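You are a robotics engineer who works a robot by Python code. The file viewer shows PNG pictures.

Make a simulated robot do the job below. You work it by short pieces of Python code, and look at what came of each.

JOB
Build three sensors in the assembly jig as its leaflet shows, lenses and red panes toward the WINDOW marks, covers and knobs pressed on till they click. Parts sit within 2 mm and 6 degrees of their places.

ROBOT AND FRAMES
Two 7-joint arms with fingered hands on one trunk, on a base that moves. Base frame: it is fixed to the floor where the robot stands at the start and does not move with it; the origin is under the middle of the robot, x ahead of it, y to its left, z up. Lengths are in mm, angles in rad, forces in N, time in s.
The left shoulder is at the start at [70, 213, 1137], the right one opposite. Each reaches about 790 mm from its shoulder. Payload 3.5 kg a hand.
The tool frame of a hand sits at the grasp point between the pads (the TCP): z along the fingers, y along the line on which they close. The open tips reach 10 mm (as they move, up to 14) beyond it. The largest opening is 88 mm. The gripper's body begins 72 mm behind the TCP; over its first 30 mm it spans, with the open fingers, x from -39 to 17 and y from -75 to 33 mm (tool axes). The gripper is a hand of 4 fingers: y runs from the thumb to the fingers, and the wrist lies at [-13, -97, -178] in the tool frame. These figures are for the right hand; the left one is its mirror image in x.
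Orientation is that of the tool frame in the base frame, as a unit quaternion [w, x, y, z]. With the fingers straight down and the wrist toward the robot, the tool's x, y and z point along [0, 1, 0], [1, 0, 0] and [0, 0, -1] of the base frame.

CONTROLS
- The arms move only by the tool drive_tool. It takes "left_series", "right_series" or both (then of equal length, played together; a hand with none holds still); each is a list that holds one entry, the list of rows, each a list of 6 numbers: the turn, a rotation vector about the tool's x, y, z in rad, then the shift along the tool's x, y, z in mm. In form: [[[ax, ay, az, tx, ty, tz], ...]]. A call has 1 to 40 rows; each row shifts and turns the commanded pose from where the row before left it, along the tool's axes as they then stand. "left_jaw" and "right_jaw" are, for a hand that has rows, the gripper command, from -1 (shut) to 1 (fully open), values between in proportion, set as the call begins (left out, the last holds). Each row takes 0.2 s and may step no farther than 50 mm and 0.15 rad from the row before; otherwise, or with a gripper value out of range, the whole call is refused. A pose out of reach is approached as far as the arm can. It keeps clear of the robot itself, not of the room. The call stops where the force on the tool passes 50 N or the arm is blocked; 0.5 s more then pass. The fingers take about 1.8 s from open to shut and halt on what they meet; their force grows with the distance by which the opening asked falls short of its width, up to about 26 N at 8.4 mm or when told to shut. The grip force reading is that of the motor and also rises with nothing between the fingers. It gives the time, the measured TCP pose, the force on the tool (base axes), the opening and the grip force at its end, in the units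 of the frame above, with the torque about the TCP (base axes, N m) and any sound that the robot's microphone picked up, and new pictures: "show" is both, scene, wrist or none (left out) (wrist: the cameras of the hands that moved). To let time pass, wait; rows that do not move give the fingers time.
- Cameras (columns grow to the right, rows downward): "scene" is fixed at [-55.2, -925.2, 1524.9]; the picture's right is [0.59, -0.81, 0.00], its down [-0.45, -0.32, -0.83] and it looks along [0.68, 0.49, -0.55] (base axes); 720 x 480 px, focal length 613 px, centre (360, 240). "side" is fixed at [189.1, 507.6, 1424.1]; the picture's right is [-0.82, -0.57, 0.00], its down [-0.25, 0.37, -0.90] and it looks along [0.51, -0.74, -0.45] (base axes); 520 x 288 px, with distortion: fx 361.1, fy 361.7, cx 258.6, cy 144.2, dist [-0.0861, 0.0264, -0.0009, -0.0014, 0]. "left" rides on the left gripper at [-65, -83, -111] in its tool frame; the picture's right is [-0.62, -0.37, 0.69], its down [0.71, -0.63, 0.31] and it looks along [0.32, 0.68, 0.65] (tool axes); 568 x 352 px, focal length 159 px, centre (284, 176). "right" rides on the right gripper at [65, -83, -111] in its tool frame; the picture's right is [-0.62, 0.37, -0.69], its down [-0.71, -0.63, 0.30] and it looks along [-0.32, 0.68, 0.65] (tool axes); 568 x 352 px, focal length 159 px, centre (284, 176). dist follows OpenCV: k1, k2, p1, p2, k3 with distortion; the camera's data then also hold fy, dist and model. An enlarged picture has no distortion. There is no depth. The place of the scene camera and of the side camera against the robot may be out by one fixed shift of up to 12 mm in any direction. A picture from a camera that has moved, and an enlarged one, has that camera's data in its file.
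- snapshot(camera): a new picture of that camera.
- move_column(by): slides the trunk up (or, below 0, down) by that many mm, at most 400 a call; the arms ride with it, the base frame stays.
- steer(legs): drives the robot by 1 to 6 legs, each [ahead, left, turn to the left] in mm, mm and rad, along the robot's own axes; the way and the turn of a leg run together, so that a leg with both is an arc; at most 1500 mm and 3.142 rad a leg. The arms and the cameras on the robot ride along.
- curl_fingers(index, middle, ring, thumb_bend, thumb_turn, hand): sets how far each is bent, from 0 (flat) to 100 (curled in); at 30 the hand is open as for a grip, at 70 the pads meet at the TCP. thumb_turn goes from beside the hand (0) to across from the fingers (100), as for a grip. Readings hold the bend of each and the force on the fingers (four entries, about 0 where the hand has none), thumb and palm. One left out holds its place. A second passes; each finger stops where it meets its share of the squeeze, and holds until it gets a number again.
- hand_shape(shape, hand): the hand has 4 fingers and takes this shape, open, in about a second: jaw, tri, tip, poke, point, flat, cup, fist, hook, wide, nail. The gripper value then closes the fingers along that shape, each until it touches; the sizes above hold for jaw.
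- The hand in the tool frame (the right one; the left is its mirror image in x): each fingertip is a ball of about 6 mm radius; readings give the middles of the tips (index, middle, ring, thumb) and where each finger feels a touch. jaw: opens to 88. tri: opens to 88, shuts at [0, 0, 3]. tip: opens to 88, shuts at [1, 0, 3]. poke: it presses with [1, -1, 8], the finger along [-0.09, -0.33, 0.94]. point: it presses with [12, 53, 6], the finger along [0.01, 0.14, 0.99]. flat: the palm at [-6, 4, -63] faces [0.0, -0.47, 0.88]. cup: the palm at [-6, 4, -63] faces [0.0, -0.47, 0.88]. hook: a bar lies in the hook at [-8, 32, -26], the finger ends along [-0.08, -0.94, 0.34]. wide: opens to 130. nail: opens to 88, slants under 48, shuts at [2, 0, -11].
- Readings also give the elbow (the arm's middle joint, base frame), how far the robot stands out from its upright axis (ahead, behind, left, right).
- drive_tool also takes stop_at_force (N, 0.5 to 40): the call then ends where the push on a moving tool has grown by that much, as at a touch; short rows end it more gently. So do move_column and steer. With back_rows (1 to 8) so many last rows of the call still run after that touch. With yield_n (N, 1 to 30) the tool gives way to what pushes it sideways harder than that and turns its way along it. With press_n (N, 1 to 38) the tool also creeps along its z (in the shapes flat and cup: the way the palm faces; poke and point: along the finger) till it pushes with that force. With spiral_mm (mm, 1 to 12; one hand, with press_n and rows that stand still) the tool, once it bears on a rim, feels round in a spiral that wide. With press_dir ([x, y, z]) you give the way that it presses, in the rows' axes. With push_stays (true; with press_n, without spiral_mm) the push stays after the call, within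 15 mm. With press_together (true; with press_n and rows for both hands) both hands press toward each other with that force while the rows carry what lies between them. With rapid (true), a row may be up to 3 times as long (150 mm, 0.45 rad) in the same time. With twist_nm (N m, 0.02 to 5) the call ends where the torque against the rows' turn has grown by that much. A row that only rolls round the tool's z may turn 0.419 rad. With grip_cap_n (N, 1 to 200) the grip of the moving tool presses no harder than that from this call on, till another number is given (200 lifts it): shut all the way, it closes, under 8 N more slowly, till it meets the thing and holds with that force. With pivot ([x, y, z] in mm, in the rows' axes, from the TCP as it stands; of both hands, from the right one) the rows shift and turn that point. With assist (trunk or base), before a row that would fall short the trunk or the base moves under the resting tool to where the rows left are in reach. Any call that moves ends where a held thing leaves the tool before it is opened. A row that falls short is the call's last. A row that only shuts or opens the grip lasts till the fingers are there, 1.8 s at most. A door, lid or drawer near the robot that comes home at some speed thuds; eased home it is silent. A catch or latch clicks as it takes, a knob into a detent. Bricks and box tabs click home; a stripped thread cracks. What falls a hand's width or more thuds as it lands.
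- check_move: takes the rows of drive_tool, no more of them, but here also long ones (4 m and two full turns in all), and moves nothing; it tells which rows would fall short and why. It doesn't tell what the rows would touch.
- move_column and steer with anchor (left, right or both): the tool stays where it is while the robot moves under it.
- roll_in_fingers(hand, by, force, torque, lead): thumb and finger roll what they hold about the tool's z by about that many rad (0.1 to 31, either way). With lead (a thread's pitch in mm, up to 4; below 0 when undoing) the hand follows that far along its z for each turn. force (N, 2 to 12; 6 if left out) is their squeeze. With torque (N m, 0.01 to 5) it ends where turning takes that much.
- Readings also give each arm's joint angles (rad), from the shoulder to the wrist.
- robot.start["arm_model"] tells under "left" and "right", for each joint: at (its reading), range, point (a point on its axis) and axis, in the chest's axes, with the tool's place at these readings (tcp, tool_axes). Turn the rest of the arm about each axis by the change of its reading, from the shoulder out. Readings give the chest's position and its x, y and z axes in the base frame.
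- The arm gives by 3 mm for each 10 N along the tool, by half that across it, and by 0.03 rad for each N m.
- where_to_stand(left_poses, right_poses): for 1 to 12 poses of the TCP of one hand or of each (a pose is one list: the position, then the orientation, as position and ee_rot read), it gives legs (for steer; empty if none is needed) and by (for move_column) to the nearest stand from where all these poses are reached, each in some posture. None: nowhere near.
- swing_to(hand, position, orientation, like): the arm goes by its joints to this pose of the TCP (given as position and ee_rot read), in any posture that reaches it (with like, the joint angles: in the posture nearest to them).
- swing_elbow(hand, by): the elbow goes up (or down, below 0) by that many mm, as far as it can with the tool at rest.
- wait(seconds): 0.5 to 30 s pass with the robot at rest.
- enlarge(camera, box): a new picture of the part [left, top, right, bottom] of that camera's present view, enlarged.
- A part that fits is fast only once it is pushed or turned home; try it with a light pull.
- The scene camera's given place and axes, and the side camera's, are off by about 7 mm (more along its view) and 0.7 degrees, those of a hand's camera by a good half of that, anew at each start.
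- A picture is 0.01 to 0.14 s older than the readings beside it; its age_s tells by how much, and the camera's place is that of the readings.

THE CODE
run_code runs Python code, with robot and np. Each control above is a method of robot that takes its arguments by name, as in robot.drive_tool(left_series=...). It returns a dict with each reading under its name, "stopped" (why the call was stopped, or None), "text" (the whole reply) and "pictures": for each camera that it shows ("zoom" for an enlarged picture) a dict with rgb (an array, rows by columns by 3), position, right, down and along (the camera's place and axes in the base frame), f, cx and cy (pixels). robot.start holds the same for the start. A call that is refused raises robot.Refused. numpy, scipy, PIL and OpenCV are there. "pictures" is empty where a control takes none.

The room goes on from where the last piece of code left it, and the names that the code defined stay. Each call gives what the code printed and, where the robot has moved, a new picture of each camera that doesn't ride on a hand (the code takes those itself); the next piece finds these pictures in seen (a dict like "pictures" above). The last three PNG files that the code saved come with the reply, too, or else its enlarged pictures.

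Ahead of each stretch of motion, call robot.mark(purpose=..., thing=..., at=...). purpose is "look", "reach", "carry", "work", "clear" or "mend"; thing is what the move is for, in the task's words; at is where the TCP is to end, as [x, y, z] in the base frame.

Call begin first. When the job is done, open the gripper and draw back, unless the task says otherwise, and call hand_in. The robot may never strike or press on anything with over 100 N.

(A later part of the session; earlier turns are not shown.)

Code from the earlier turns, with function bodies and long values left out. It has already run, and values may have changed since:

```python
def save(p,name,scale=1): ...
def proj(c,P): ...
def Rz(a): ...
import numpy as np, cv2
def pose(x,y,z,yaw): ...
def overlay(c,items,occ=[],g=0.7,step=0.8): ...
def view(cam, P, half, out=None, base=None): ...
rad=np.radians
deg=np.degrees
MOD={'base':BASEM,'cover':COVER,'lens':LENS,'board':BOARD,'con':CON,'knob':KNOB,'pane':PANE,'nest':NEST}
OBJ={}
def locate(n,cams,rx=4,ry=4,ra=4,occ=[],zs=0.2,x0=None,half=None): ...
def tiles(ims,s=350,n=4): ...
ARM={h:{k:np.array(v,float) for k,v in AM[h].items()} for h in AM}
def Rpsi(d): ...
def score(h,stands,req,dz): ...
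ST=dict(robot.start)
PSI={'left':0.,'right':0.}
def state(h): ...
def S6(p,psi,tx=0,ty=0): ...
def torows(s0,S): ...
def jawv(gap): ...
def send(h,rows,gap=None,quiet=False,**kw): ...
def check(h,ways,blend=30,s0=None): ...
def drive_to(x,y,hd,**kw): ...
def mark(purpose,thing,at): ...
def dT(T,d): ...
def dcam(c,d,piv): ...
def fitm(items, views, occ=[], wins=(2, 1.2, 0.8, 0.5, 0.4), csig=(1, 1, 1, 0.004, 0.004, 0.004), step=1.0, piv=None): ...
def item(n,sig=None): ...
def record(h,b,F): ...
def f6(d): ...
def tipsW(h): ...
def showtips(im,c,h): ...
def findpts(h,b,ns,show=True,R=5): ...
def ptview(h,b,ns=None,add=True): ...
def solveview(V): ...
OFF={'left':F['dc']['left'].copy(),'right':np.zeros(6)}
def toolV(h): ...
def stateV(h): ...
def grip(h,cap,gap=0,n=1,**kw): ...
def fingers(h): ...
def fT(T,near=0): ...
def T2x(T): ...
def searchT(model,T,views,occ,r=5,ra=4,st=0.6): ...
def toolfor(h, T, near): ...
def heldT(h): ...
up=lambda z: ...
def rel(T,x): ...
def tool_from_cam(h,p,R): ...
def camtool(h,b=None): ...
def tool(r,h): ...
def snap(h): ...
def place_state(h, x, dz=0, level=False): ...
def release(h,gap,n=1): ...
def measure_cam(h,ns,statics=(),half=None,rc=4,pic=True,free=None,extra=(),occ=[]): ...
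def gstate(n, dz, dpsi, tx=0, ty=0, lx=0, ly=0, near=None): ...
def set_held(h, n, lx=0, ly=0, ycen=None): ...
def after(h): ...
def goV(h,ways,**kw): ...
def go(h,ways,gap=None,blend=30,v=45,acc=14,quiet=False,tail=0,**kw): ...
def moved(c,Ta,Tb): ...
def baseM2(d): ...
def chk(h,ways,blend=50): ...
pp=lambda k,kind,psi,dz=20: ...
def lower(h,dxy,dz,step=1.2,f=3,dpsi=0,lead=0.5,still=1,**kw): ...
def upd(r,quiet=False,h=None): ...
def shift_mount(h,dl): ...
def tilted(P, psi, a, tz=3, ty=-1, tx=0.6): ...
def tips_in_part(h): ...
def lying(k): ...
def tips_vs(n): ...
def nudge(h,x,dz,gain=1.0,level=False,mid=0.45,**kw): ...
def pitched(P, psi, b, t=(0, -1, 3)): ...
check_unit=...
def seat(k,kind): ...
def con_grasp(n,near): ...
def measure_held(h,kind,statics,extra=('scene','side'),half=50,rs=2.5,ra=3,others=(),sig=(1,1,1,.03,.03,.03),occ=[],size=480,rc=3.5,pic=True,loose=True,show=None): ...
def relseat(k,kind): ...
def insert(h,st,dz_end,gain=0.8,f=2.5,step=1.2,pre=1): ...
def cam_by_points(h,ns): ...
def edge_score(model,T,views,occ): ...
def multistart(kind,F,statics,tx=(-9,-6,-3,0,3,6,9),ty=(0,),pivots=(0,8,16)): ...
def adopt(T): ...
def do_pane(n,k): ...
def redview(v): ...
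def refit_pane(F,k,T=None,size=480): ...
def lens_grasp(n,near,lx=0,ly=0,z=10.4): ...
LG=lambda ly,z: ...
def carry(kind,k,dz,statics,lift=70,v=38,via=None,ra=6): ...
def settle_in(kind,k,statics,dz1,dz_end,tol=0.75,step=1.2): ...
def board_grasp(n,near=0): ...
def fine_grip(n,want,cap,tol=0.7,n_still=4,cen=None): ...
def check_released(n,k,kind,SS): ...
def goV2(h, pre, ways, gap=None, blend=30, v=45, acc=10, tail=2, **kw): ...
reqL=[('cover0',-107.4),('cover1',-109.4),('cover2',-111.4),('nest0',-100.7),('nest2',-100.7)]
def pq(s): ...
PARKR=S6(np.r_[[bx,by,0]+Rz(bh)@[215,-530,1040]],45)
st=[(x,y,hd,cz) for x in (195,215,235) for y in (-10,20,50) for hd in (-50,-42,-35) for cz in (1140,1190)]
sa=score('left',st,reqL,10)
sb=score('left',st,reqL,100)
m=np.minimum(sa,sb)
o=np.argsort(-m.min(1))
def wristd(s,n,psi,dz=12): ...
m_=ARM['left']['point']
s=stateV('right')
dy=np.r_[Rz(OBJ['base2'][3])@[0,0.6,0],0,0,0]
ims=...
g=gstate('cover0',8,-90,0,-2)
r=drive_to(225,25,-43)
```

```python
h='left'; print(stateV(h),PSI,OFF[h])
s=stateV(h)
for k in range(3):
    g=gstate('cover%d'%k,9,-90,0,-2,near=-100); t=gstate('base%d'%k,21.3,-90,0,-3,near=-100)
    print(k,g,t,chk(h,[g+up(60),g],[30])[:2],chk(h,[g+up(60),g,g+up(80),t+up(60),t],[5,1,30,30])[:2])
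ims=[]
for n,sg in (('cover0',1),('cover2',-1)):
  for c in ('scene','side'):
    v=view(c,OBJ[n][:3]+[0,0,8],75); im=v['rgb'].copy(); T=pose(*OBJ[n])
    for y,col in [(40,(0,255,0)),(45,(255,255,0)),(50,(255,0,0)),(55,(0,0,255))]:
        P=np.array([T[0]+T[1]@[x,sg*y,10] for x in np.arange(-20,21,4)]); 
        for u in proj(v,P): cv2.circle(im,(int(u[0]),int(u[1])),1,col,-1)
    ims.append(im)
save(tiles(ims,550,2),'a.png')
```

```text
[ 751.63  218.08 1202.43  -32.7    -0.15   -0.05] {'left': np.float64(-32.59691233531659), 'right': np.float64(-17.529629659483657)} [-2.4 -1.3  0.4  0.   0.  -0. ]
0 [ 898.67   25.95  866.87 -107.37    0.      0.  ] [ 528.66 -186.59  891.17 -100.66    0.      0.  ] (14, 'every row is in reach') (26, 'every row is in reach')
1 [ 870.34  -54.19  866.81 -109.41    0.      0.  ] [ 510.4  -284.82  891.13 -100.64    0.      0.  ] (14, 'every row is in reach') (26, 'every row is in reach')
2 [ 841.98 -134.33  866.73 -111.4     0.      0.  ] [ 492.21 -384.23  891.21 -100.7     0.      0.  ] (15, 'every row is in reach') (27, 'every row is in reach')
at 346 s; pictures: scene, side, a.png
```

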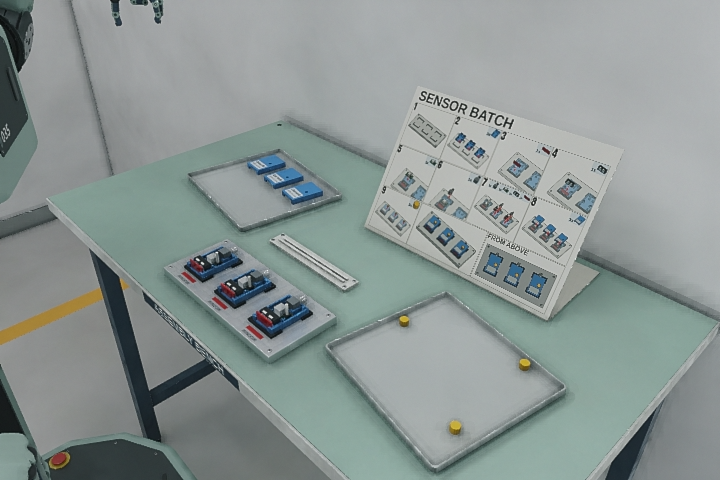

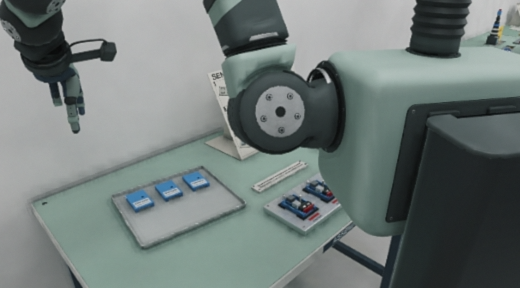

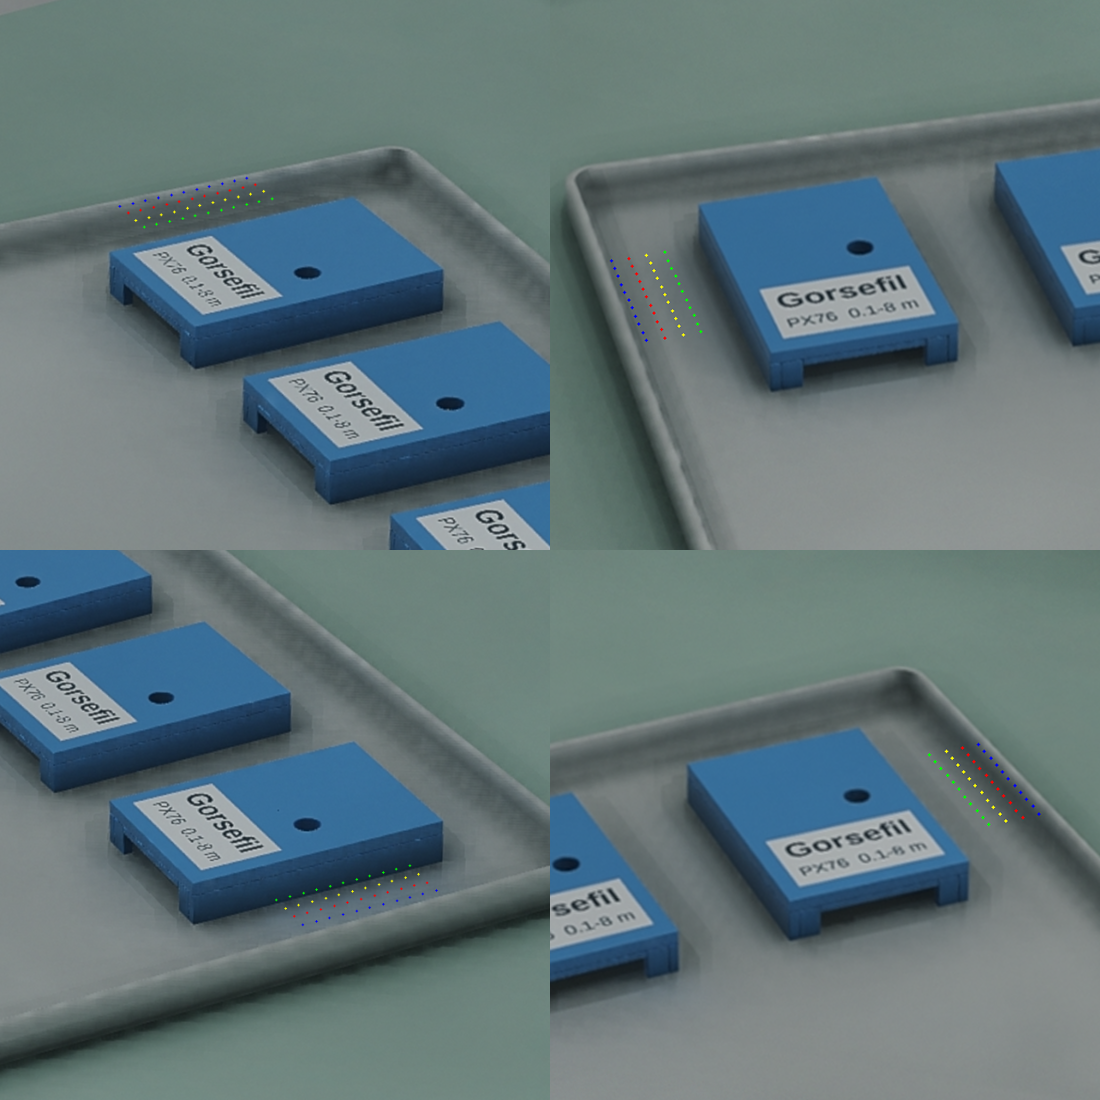

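```python
g=gstate('cover0',9,-90,0,-2,near=-100)
mark('reach','cover',g)
r=goV(h,[g+up(90),g+up(24)],blend=[50],acc=10,tail=2)
F=measure_cam(h,['cover0','cover1'],extra=('scene','side'))
def tipsP(n): p,R=toolV(h); T=pose(*OBJ[n]); a=((np.array(ST[h+'_fingertips'])@R.T+p-T[0])@T[1])[[0,1,3] if ST[h+'_shape']=='tri' else [0,3]]; print('tips in part frame',a.round(1).tolist()); return a
tipsP('cover0'); print(r['left_joint angles'],r['left_elbow'],r['chest position'])
```

```text
left t 349.3 s [ 900.2   28.4  888.5 -107.4   -0.5    0.3] F [-0.7, 0.1, 0.1] gap 64.1 ff [0.0, 0.1, 0.0, 0.1, 0.0, 0.0]
cam off [-1.46 -1.56  0.55] mm [ 0.27 -0.02  0.03] deg [('le', 0, 436, 0.08), ('le', 1, 191, 0.05), ('le', 0, 133, 0.1), ('le', 1, 398, 0.07), ('sc', 0, 491, 0.07), ('sc', 1, 433, 0.07), ('si', 0, 507, 0.07), ('si', 1, 62, 0.09)]
toolV [ 898.7    26.88  889.05 -107.33   -0.24    0.28]
tips in part frame [[-7.7, -40.5, 28.7], [7.0, -39.3, 28.6], [0.2, 37.6, 28.9]]
[1.403, 0.852, 0.222, 0.552, -0.983, -0.958, -1.168] [709.0, 164.5, 1199.9] [226.0, 24.3, 1257.9]
at 349 s; pictures: scene, side, a.png
```

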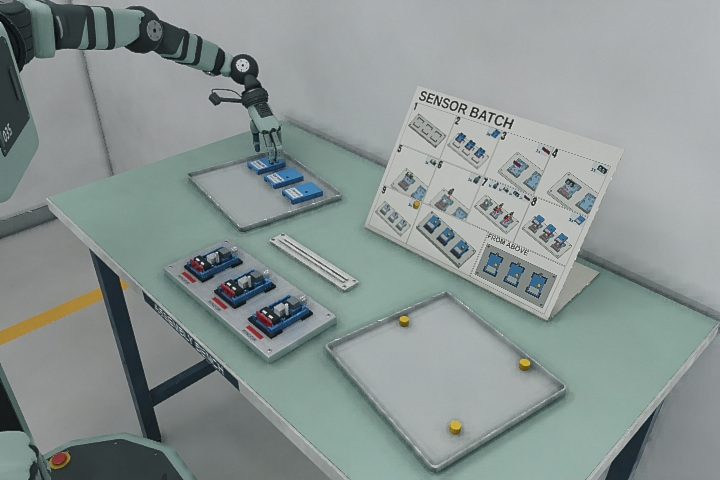

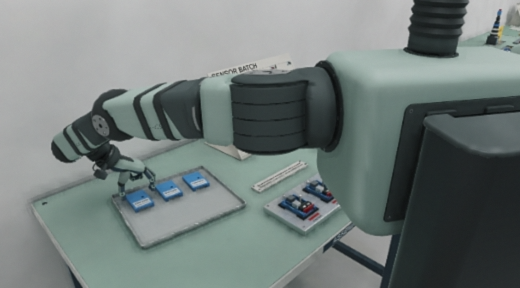

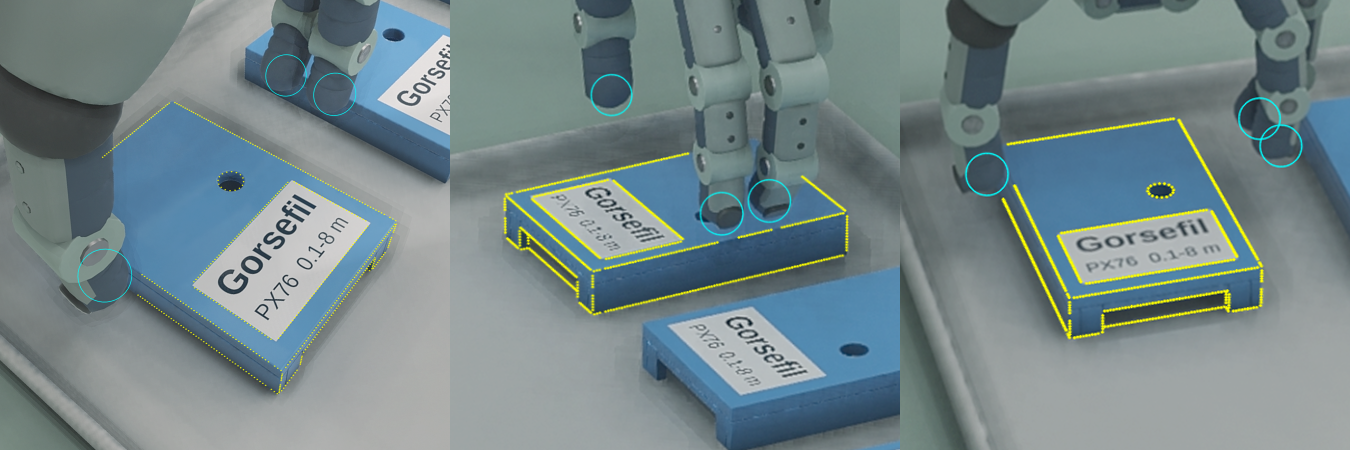

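```python
g=gstate('cover0',10.2,-90,0,-1.5,near=-100)
r=goV(h,[g+up(10),g],acc=5,v=8,blend=5,tail=2)
F=measure_cam(h,['cover0','cover1'],extra=('scene','side')); a=tipsP('cover0'); print(r['left_finger forces'])
```

```text
left t 350.6 s [ 901.1   27.5  866.7 -107.2   -0.2   -0. ] F [0.2, -0.1, -0.5] gap 64.1 ff [0.0, 0.1, 0.0, 0.1, 0.0, 0.1]
cam off [-2.69 -0.94  1.24] mm [ 0.35 -0.13 -0.1 ] deg [('le', 0, 413, 0.1), ('le', 1, 186, 0.07), ('le', 0, 147, 0.12), ('le', 1, 369, 0.09), ('sc', 0, 424, 0.08), ('sc', 1, 434, 0.07), ('si', 0, 499, 0.08)]
toolV [ 898.46   26.55  867.97 -107.3     0.17   -0.14]
tips in part frame [[-7.8, -40.9, 7.2], [6.9, -39.7, 7.2], [0.1, 37.2, 8.1]]
[0.0, 0.1, 0.0, 0.1, 0.0, 0.1]
at 351 s; pictures: scene, side, a.png
```

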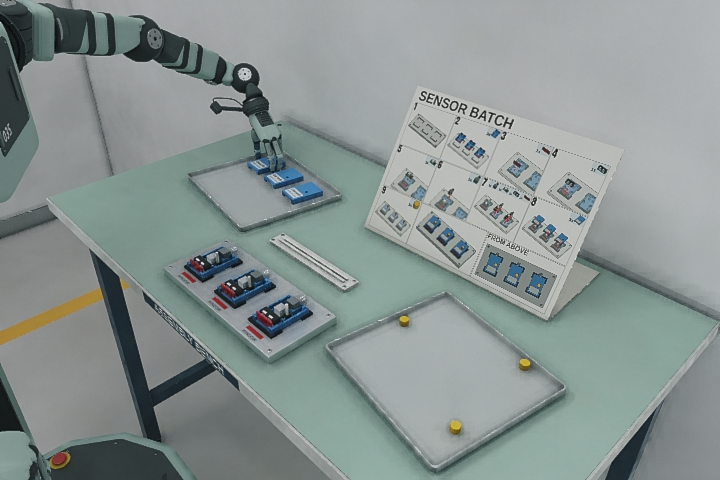

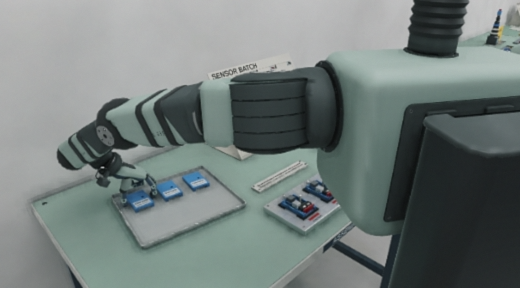

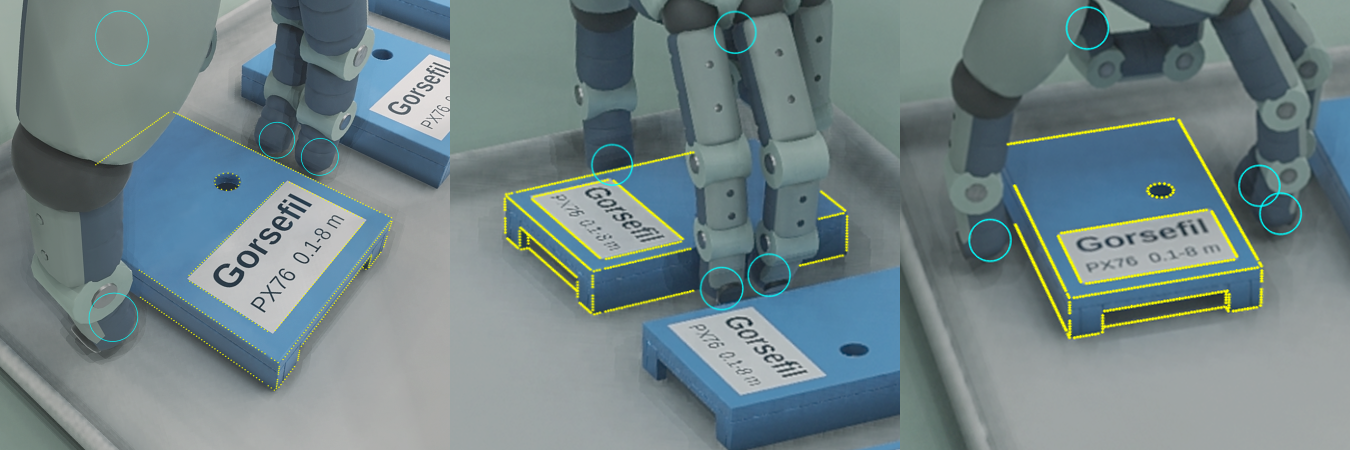

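```python
def carry_cover(k,dz=15):
    st=seat(k,'cover'); t=toolfor(h,pose(*st),-100); s=stateV(h); mark('carry','cover',t)
    ways=[s+up(75),t+up(70),t+up(dz)]; bl=[40,30]
    n,txt,_=chk(h,ways,bl); print(n,txt,t)
    if txt!='every row is in reach': return
    r=goV(h,ways,blend=bl,v=40,acc=9,tail=3); print(r['left_fingertips'],r['left_elbow'],r['left_joint angles'])
    return r
Tv=toolV(h)[0].copy()
r=grip(h,13,n=4); OFF[h][:3]=Tv-tool(ST,h)[0]; set_held(h,'cover0',0,0); print(r['left_touch'])
ff=r['left_finger forces']
if ff[0]+ff[1]>6 and ff[4]>6 and 44<r['left_finger_gap']<56:
    r=carry_cover(0)
    SS=['base0','nest0','pane3','lens3','board3','con3']
    if r and not r['stopped']:
        F=measure_held(h,'cover',SS,extra=('scene',),half=60,others=['nest1','base1'],sig=(1.5,1.5,1.5,.05,.05,.05),size=650); relseat(0,'cover')
```

```text
left t 352.5 s [ 901.2   27.5  866.9 -107.2   -0.2   -0. ] F [0.04, -0.02, -0.1] gap 46.4 ff [6.4, 5.8, 0.1, 0.0, 12.1, 0.0]
tips [[-6.8, 29.6, 3.1], [7.3, 30.5, 2.6], [22.0, -5.9, -52.0], [0.0, -29.7, 1.5]]
predicted in hand [ 0.36  0.18 10.1 ]
[[-7.0, 25.5, 3.2], [8.4, 26.2, 3.4], None, [0.2, -25.7, 1.6]]
15 every row is in reach [ 528.86 -183.44  892.28 -100.59    0.18   -0.14]
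left t 357.6 s [ 530.4 -179.5  905.6 -100.7    0.1    0.1] F [0.2, 0.5, 0.5] gap 45.7 ff [6.1, 5.6, 0.0, 0.1, 11.7, 0.1]
[[-7.1, 28.9, 3.3], [7.3, 30.5, 2.6], [21.7, -4.0, -55.0], [0.0, -29.7, 1.5]] [594.5, -79.4, 1364.6] [2.046, -0.14, 0.01, 2.206, -0.63, 0.529, -1.093]
con3 moved [ 0.   -0.35]
cam off [-2.15 -2.82 -0.43] mm [ 0.12  0.   -0.08] deg fit [('le', 0, 378, 0.12), ('le', 1, 250, 0.05), ('le', 0, 178, 0.12), ('le', 0, 124, 0.13), ('sc', 0, 405, 0.08), ('sc', 1, 451, 0.09)]
in hand [ 0.33 -0.61 10.23] change [-0.03 -0.79  0.13] [0.11 0.72 0.4 ]
rel [-0.89  1.73 12.71] yaw -0.68 tilt [-0.47 -0.07]
at 358 s; pictures: scene, side, a.png
```

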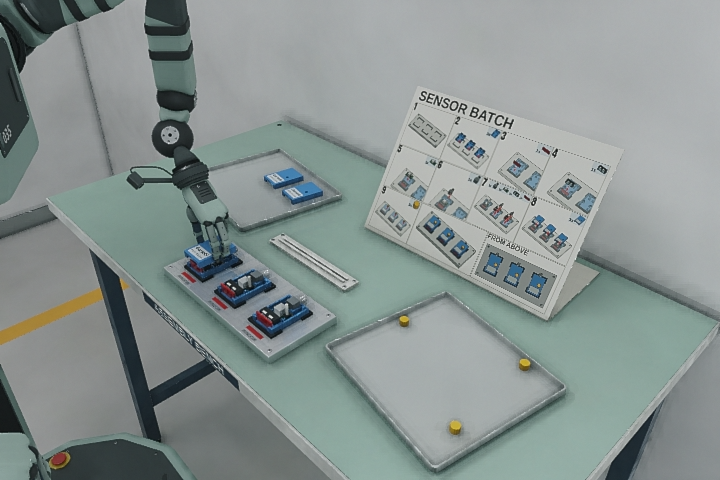

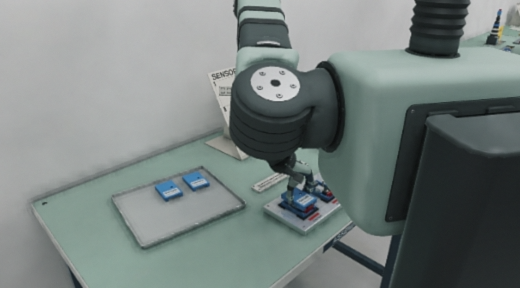

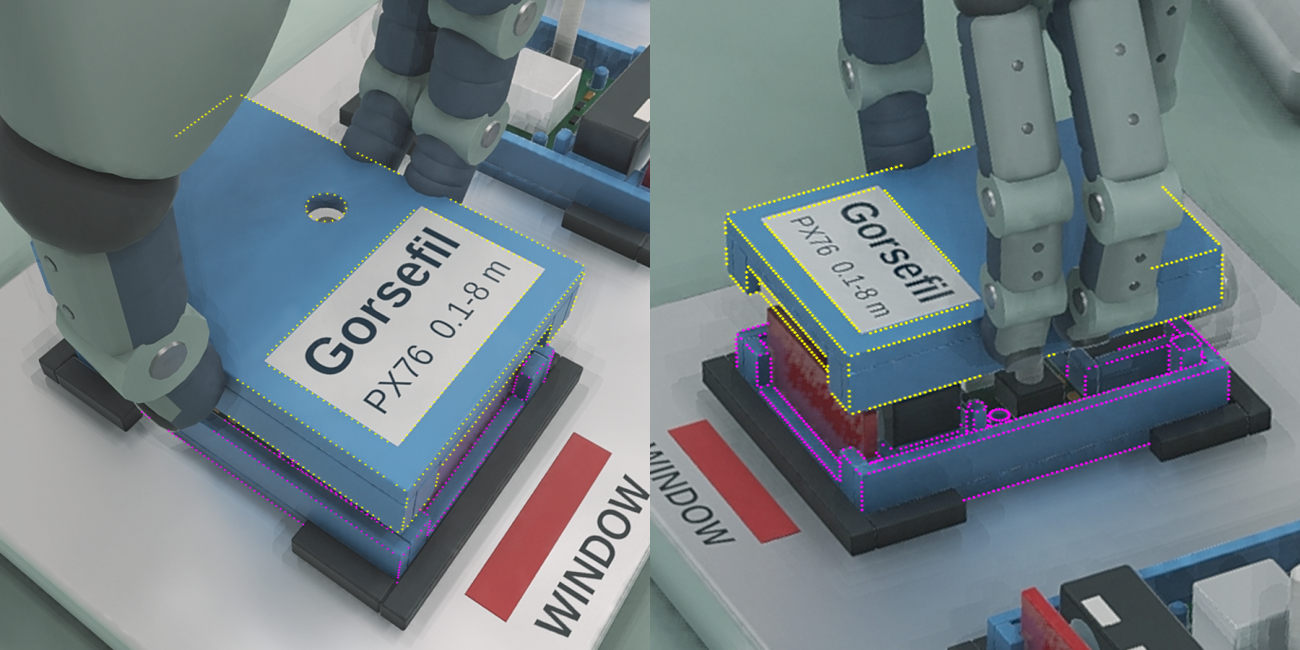

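```python
def mcover(k,**kw):
    inner=[item(n+str(k+3))[:2] for n in ('pane','lens','board','con')]
    oth={0:['nest1'],1:['nest2','nest0'],2:['nest1']}[k]
    kw.setdefault('sig',(1,1,1,.03,.03,.03)); kw.setdefault('rs',1.5); kw.setdefault('ra',1.5)
    F=measure_held(h,'cover',['base%d'%k,'nest%d'%k],extra=('scene',),half=60,others=oth,occ=inner,size=650,**kw); return F,relseat(k,'cover')
nudge(h,seat(0,'cover'),11.2,0.85,level=True,tail=2)
F,e=mcover(0); after(h)
```

```text
cmd [ 0.55 -1.59 -1.51  0.68  0.01  0.47]
cam off [-1.09 -2.92  0.41] mm [ 0.15 -0.06 -0.01] deg fit [('le', 0, 373, 0.11), ('le', 1, 240, 0.05), ('le', 0, 170, 0.12), ('sc', 0, 414, 0.08), ('sc', 1, 435, 0.09)]
in hand [ 0.31 -0.77 10.06] change [-0.02 -0.16 -0.17] [ 0.03  0.02 -0.05]
rel [-0.39  0.66 10.48] yaw -0.15 tilt [-0.46 -0.17]
got [ 0.3  -1.33 -2.37  0.42  0.07  0.01] excess [-0.25  0.26 -0.87 -0.25  0.06 -0.46]
at 359 s; pictures: scene, side, a.png
```

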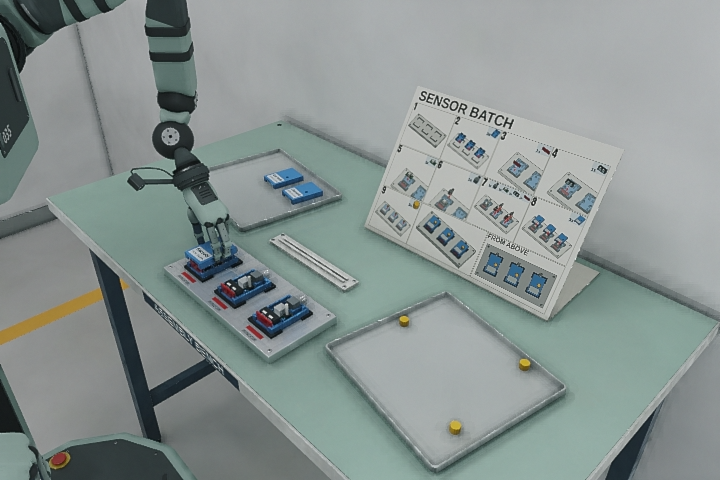

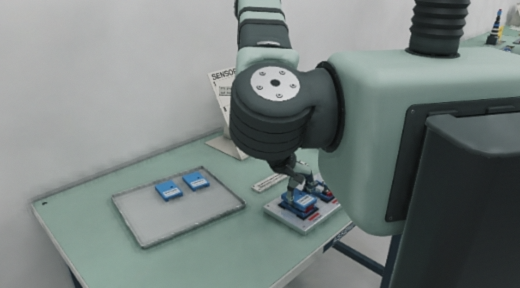

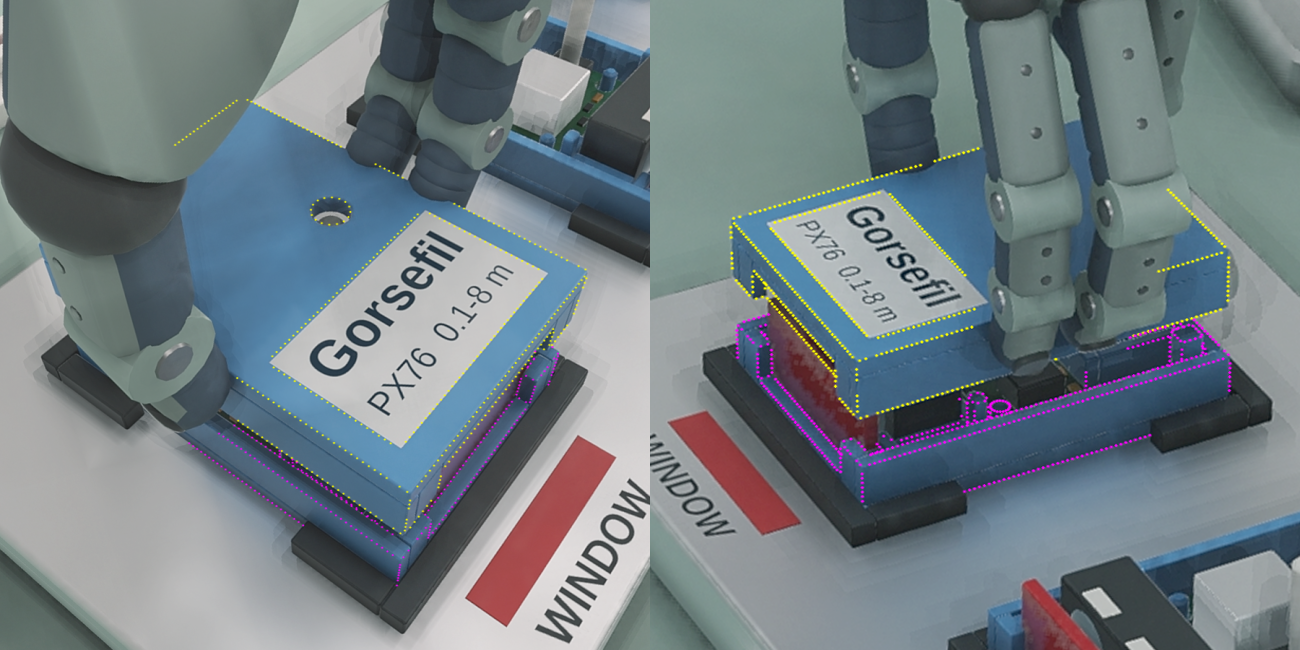

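```python
s,r=insert(h,seat(0,'cover'),0.0,gain=0.9,f=3,step=1.2,pre=1)
print(r['text'][:300])
F,e=mcover(0); print('got',stateV(h)-s)
```

```text
cmd [  0.26  -0.72 -10.48   0.15  -0.     0.  ]
left t 361.1 s [ 531.2 -183.1  894.2 -100.3    0.2    0.1] F [0.4, -0.4, 1.9] gap 45.2 ff [6.4, 5.4, 0.0, 0.0, 11.9, 0.0]
time_s: 361.1
left_position: [530.9, -183.1, 892.6]
left_ee_rot: [-0.001, 0.996, -0.089, -0.001]
left_wrist_force: [0.4, -0.4, 1.9]
left_ft_torque: [-0.01, 0.03, 0.02]
left_finger_gap: 45.2
left_grip_force: 13.1
left_shape: tri
left_bend: [48.0, 48.0, 100.0, 51.0, 100.0]
left_finger forces: [6.4, 5.
cam off [-2.51 -1.35 -0.33] mm [ 0.1  -0.01 -0.03] deg fit [('le', 0, 371, 0.11), ('le', 1, 155, 0.04), ('le', 0, 159, 0.12), ('sc', 0, 399, 0.06), ('sc', 1, 202, 0.06)]
in hand [-0.03 -0.82 10.08] change [-0.35 -0.05  0.02] [ 0.04 -0.65 -0.46]
rel [-0.43  0.06  1.55] yaw 0.29 tilt [ 0.18 -0.21]
got [ 0.19 -0.78 -8.88  0.03  0.   -0.01]
at 361 s; pictures: scene, side, a.png
```

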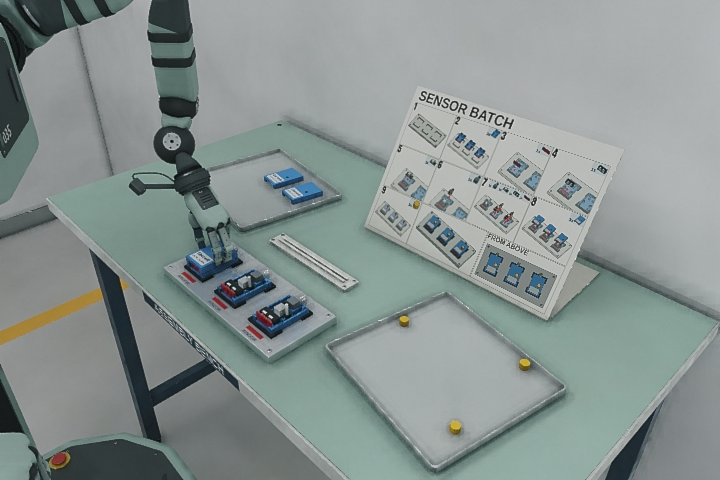

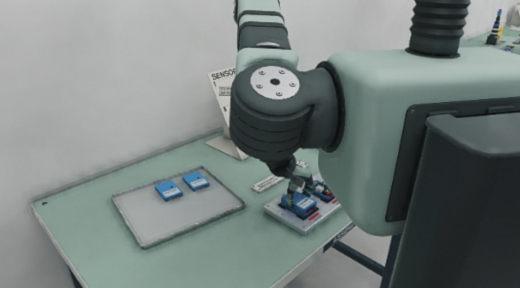

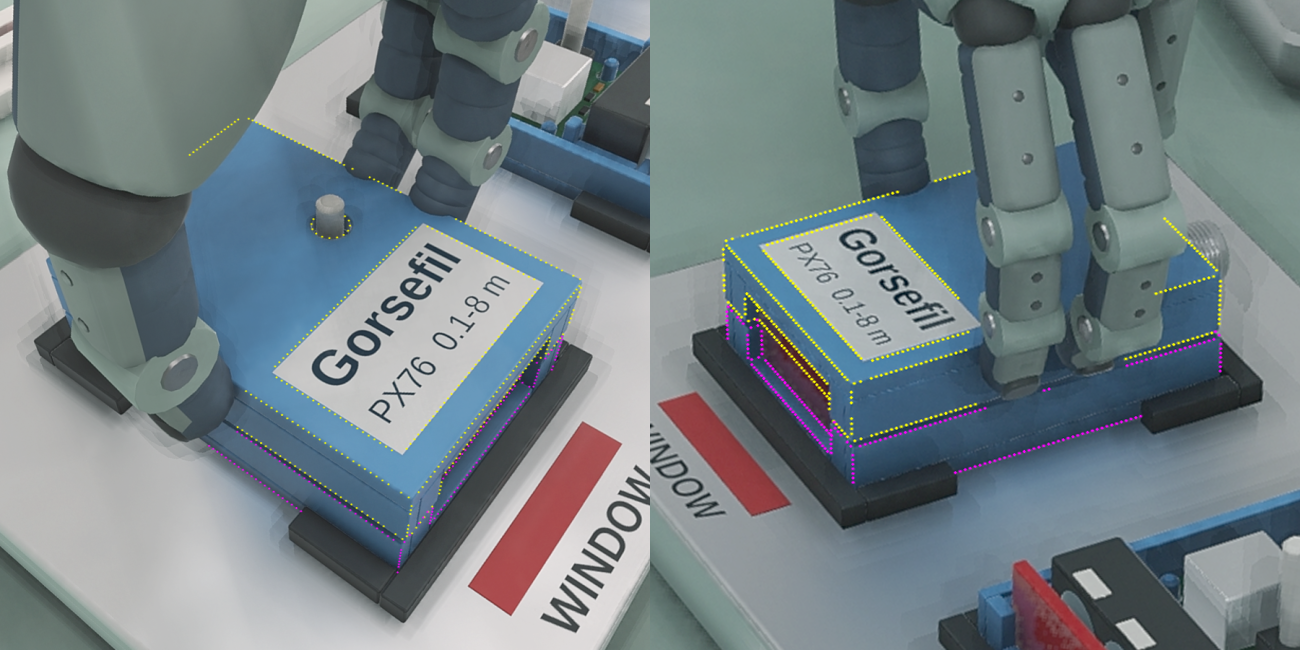

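```python
def press(h,depth,fmax,step=1.0,dxy=(0,0),still=1,**kw):
    s0=state(h); n=int(np.ceil(depth/step)); a=s0+np.r_[dxy[0],dxy[1],0,0,0,0]
    S=[a+up(-depth*(i+1)/n) for i in range(n)]; S+=[S[-1]]*still
    r=send(h,torows(s0,S),stop_at_force=fmax,**kw); r=upd(r,h=h); print('sank',(state(h)-s0)[:3],'torque',r[h+'_ft_torque'],[l for l in r['text'].split('\n') if 'sound' in l.lower() or 'click' in l.lower()]); return r
mark('work','cover',stateV(h)+up(-1.5))
r=press(h,7.5,18,grip_cap_n=19)
print(r['left_fingertips'],r['left_touch'])
F,e=mcover(0,sig=(1,1,2,.03,.03,.03))
```

```text
heard : snap
left t 363.1 s [ 532.5 -184.   890.8 -100.1   -0.2    0.1] F [1.1, 1.1, 10.7] gap 42.1 ff [9.6, 9.3, 0.1, 0.0, 19.8, 0.0]
sank [ 1.27 -0.87 -3.46] torque [-0.02, 0.02, -0.01] []
[[-7.4, 28.6, 3.3], [7.0, 28.8, 3.2], [21.7, -4.0, -55.0], [-0.4, -29.1, 1.4]] [[-8.1, 25.7, 1.9], [7.2, 26.1, 3.1], None, [-1.3, -26.4, 1.2]]
base0 moved [-0.08 -0.43]
cam off [-3.58 -1.27 -0.02] mm [ 0.46  0.38 -0.12] deg fit [('le', 0, 319, 0.08), ('le', 1, 155, 0.1), ('le', 0, 147, 0.07), ('sc', 0, 291, 0.08), ('sc', 1, 143, 0.07)]
in hand [0.38 0.43 9.84] change [ 0.41  1.26 -0.25] [-0.71 -0.46  0.75]
rel [ 0.29 -1.52 -1.33] yaw -0.27 tilt [0.98 0.58]
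at 363 s; pictures: scene, side, a.png
```

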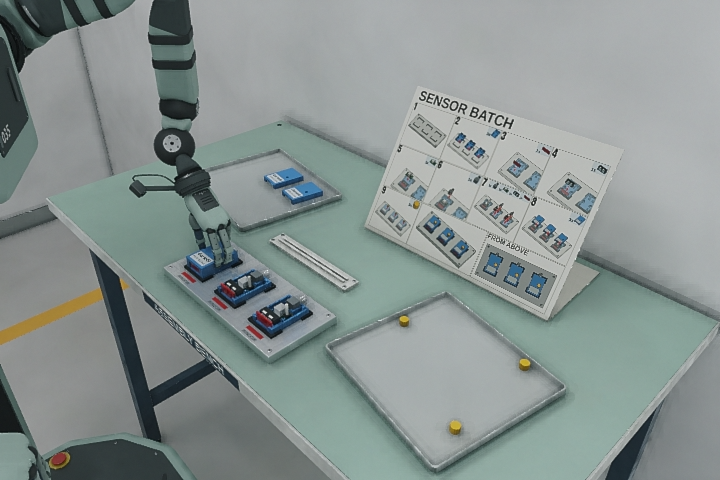

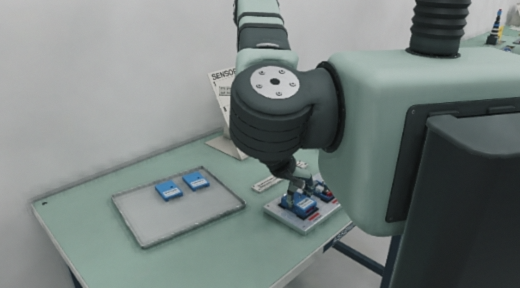

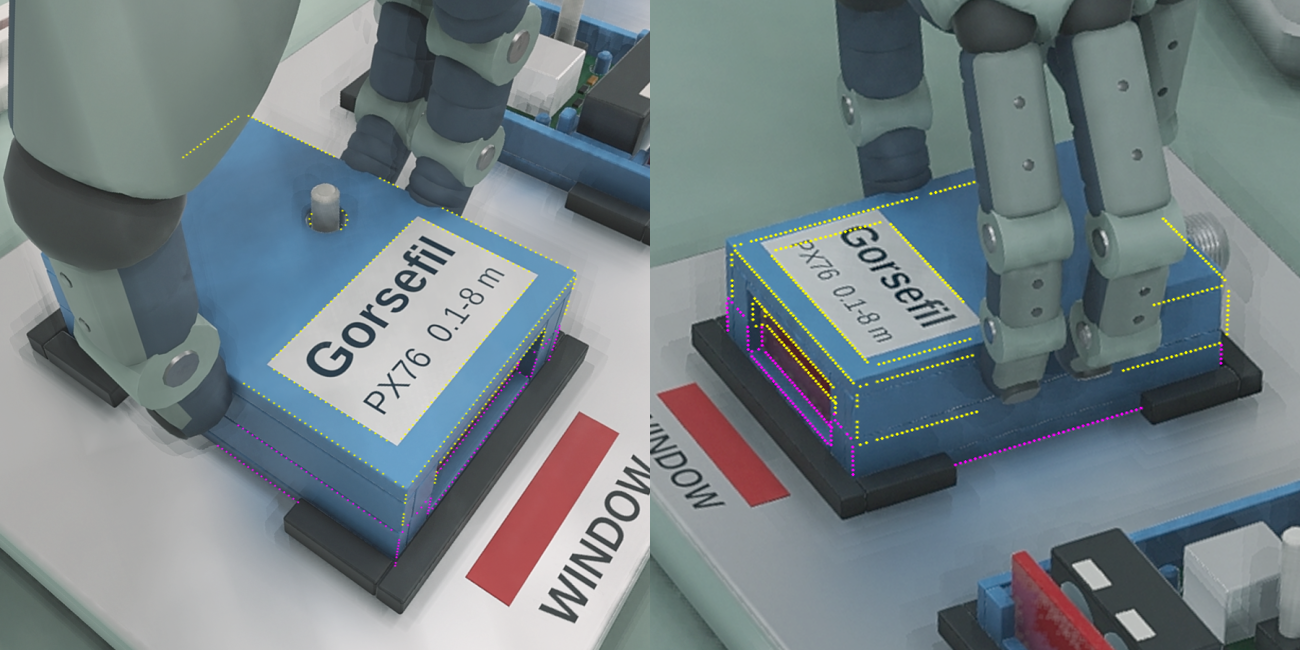

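```python
def shift(h,dz,n=3,still=2,dxy=(0,0),**kw):
    s0=state(h); S=[s0+np.r_[dxy[0],dxy[1],dz,0,0,0]*(i+1)/n for i in range(n)]; S+=[S[-1]]*still
    r=upd(send(h,torows(s0,S),**kw),h=h); print('moved',(state(h)-s0)[:3]); return r
def unit_fit(k,cams=('scene',),hand=True,dz0=(0,),pic='a.png',knob=False):
    # free fit of base and cover against the nest
    nb='base%d'%k; c=OBJ[nb][:3]+[0,0,12]; fg=[fingers(h)]
    vs=[view(cm,c,58) for cm in cams]
    if hand: b=snap(h); vs=[dcam(view(h,c,58,base=b),OFF[h],tool(ST,h)[0])]+vs
    best=None
    for dz in dz0:
        xb=OBJ[nb]+[0,0,dz,0]; xc=seat(k,'cover')+[0,0,dz,0]
        its=[[MOD['cover'],pose(*xc),(1,1,1.5,.03,.03,.03)],[MOD['base'],pose(*xb),(1,1,1.5,.03,.03,.03)],item('nest%d'%k)]
        F=fitm(its,vs,occ=fg,wins=(1.5,1,.6,.4),csig=(1.5,1.5,1.5,.004,.004,.004) if hand else None,piv=toolV(h)[0])
        sc_=sum(i[2] for i in F['inf'])
        if best is None or sc_>best[0]: best=(sc_,F)
    F=best[1]; print('base vs nest',fT(rel(F['T'][1],OBJ['nest%d'%k]))); Tb,Tc=F['T'][1],F['T'][0]
    print('cover vs base',fT((Tb[1].T@(Tc[0]-Tb[0])-[0,0,12.3],Tb[1].T@Tc[1])),[(i[0],i[1],i[2],i[3]) for i in F['inf'] if i[2]>20])
    save(tiles([overlay(v,[(MOD['cover'],Tc),(MOD['base'],Tb)],fg,step=2.5) for v in F['views']],650,3),pic); return F
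r=shift(h,7.8,n=3,still=2)
OFF[h]=np.r_[-2.5,-1.4,0,0,0,0]
F=unit_fit(0,dz0=(0,1,2,3))
```

```text
left t 364.2 s [ 531.6 -184.6  894.6 -100.2    0.1    0.1] F [0.09, -0.28, -0.79] gap 41.7 ff [9.7, 8.8, 0.0, 0.0, 18.5, 0.0]
moved [-0.92 -0.59  3.86]
base vs nest [-0.29 -0.14  1.85] yaw -0.10 tilt [-0.51  0.05]
cover vs base [-0.26 -0.02  0.5 ] yaw 0.18 tilt [ 0.31 -0.3 ] [('le', 0, 386, 0.12), ('le', 1, 229, 0.14), ('le', 2, 409, 0.1), ('sc', 0, 409, 0.07), ('sc', 1, 208, 0.07), ('sc', 2, 422, 0.09)]
at 364 s; pictures: scene, side, a.png
```

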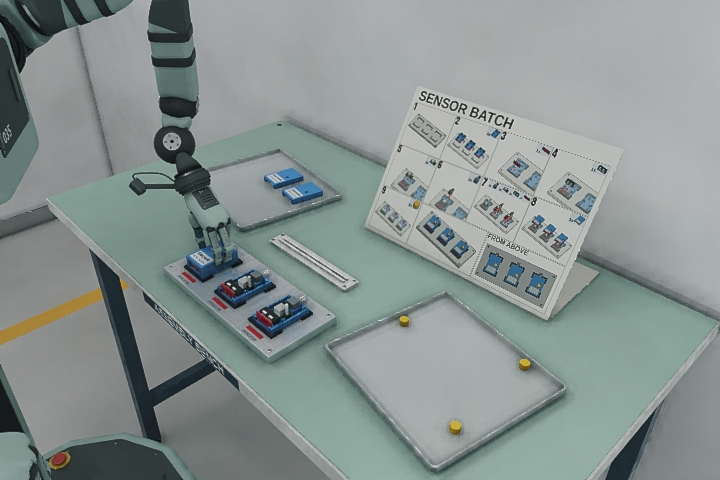

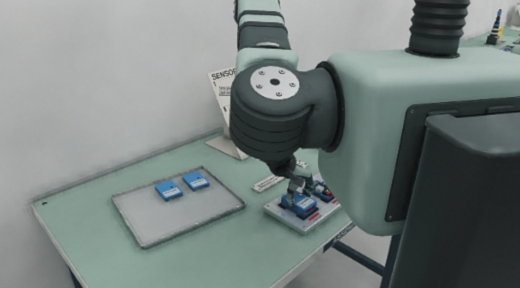

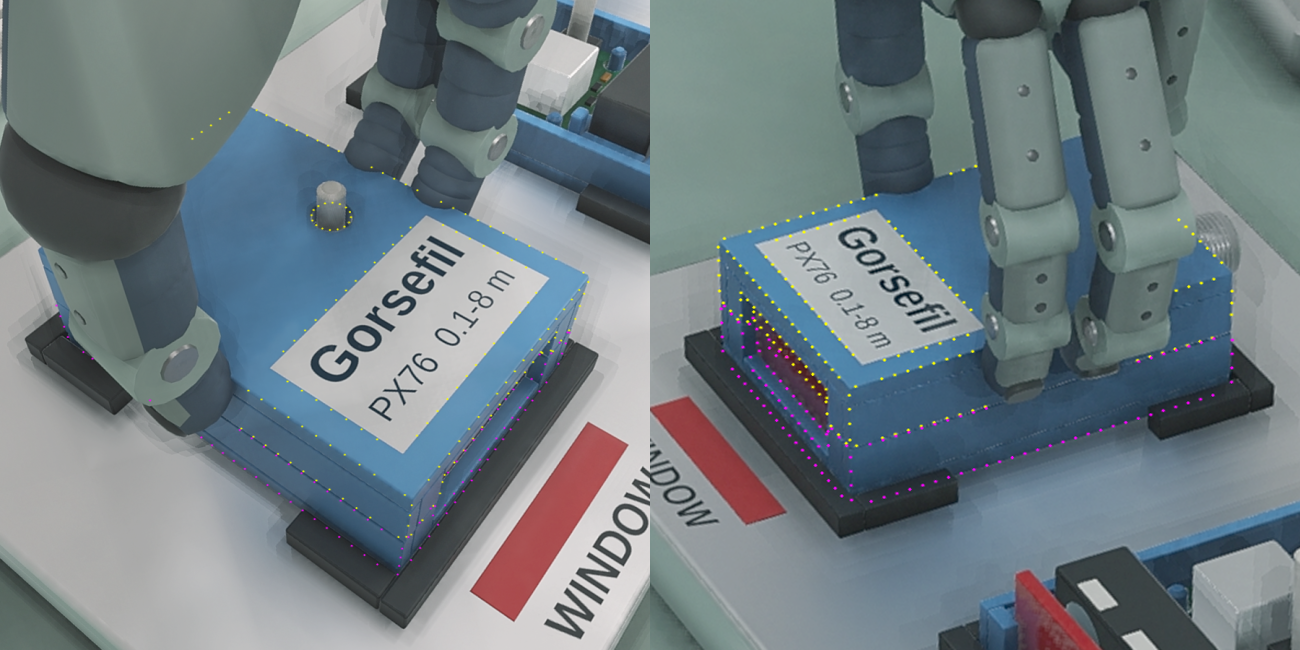

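```python
r=shift(h,-2.4,n=2,still=1)
mark('clear','cover',stateV(h)+up(60))
r=release(h,64)
OFF[h]=np.r_[-2.5,-1.6,0,0,0,0]
g=gstate('cover1',10.2,-90,0,-1.5,near=-100); s=stateV(h)
ways=[s+up(70),g+up(75),g+up(24)]; bl=[35,35]
n,txt,_=chk(h,ways,bl); print(n,txt,r['left_finger forces'])
if txt=='every row is in reach' and max(r['left_finger forces'])<1:
    mark('reach','cover',g)
    r=goV(h,ways,blend=bl,acc=10,tail=2)
    F=measure_cam(h,['cover1','cover2'],extra=('scene','side')); tipsP('cover1')
    F=unit_fit(0,cams=('scene','side'),hand=False,pic='b.png')
```

```text
left t 364.9 s [ 532.1 -183.   893.3 -100.2   -0.1    0.1] F [1.1, -0.3, 1.3] gap 41.7 ff [9.7, 9.0, 0.0, 0.1, 18.4, 0.0]
moved [ 0.56  1.54 -1.35]
left t 366.6 s [ 532.4 -183.2  891.4 -100.2    0.1    0.1] F [-0.01, 0.0, 0.52] gap 65.9 ff [0.0, 0.0, 0.0, 0.1, 0.0, 0.0]
13 every row is in reach [0.0, 0.0, 0.0, 0.1, 0.0, 0.0]
left t 371.0 s [ 871.1  -50.   890.9 -109.    -0.1    0. ] F [0.0, -0.9, 0.1] gap 65.9 ff [0.1, 0.0, 0.0, 0.1, 0.0, 0.0]
cam off [-2.22 -1.04  0.81] mm [ 0.21  0.02 -0.16] deg [('le', 0, 436, 0.08), ('le', 1, 197, 0.04), ('le', 0, 132, 0.1), ('le', 1, 383, 0.07), ('sc', 0, 504, 0.06), ('sc', 1, 415, 0.07), ('si', 0, 530, 0.1), ('si', 1, 73, 0.09)]
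toolV [ 868.86  -51.07  891.71 -109.14    0.09    0.03]
tips in part frame [[-9.5, -37.4, 30.0], [4.9, -37.0, 29.7], [-1.9, 39.9, 30.8]]
base vs nest [-0.3  -0.02  0.38] yaw -0.15 tilt [-0.13  0.5 ]
cover vs base [-0.18 -0.04  0.42] yaw 0.27 tilt [ 0.13 -0.46] [('sc', 0, 564, 0.06), ('sc', 1, 231, 0.1), ('sc', 2, 423, 0.08), ('si', 0, 527, 0.05), ('si', 1, 191, 0.09), ('si', 2, 395, 0.07)]
at 371 s; pictures: scene, side, a.png, b.png
```

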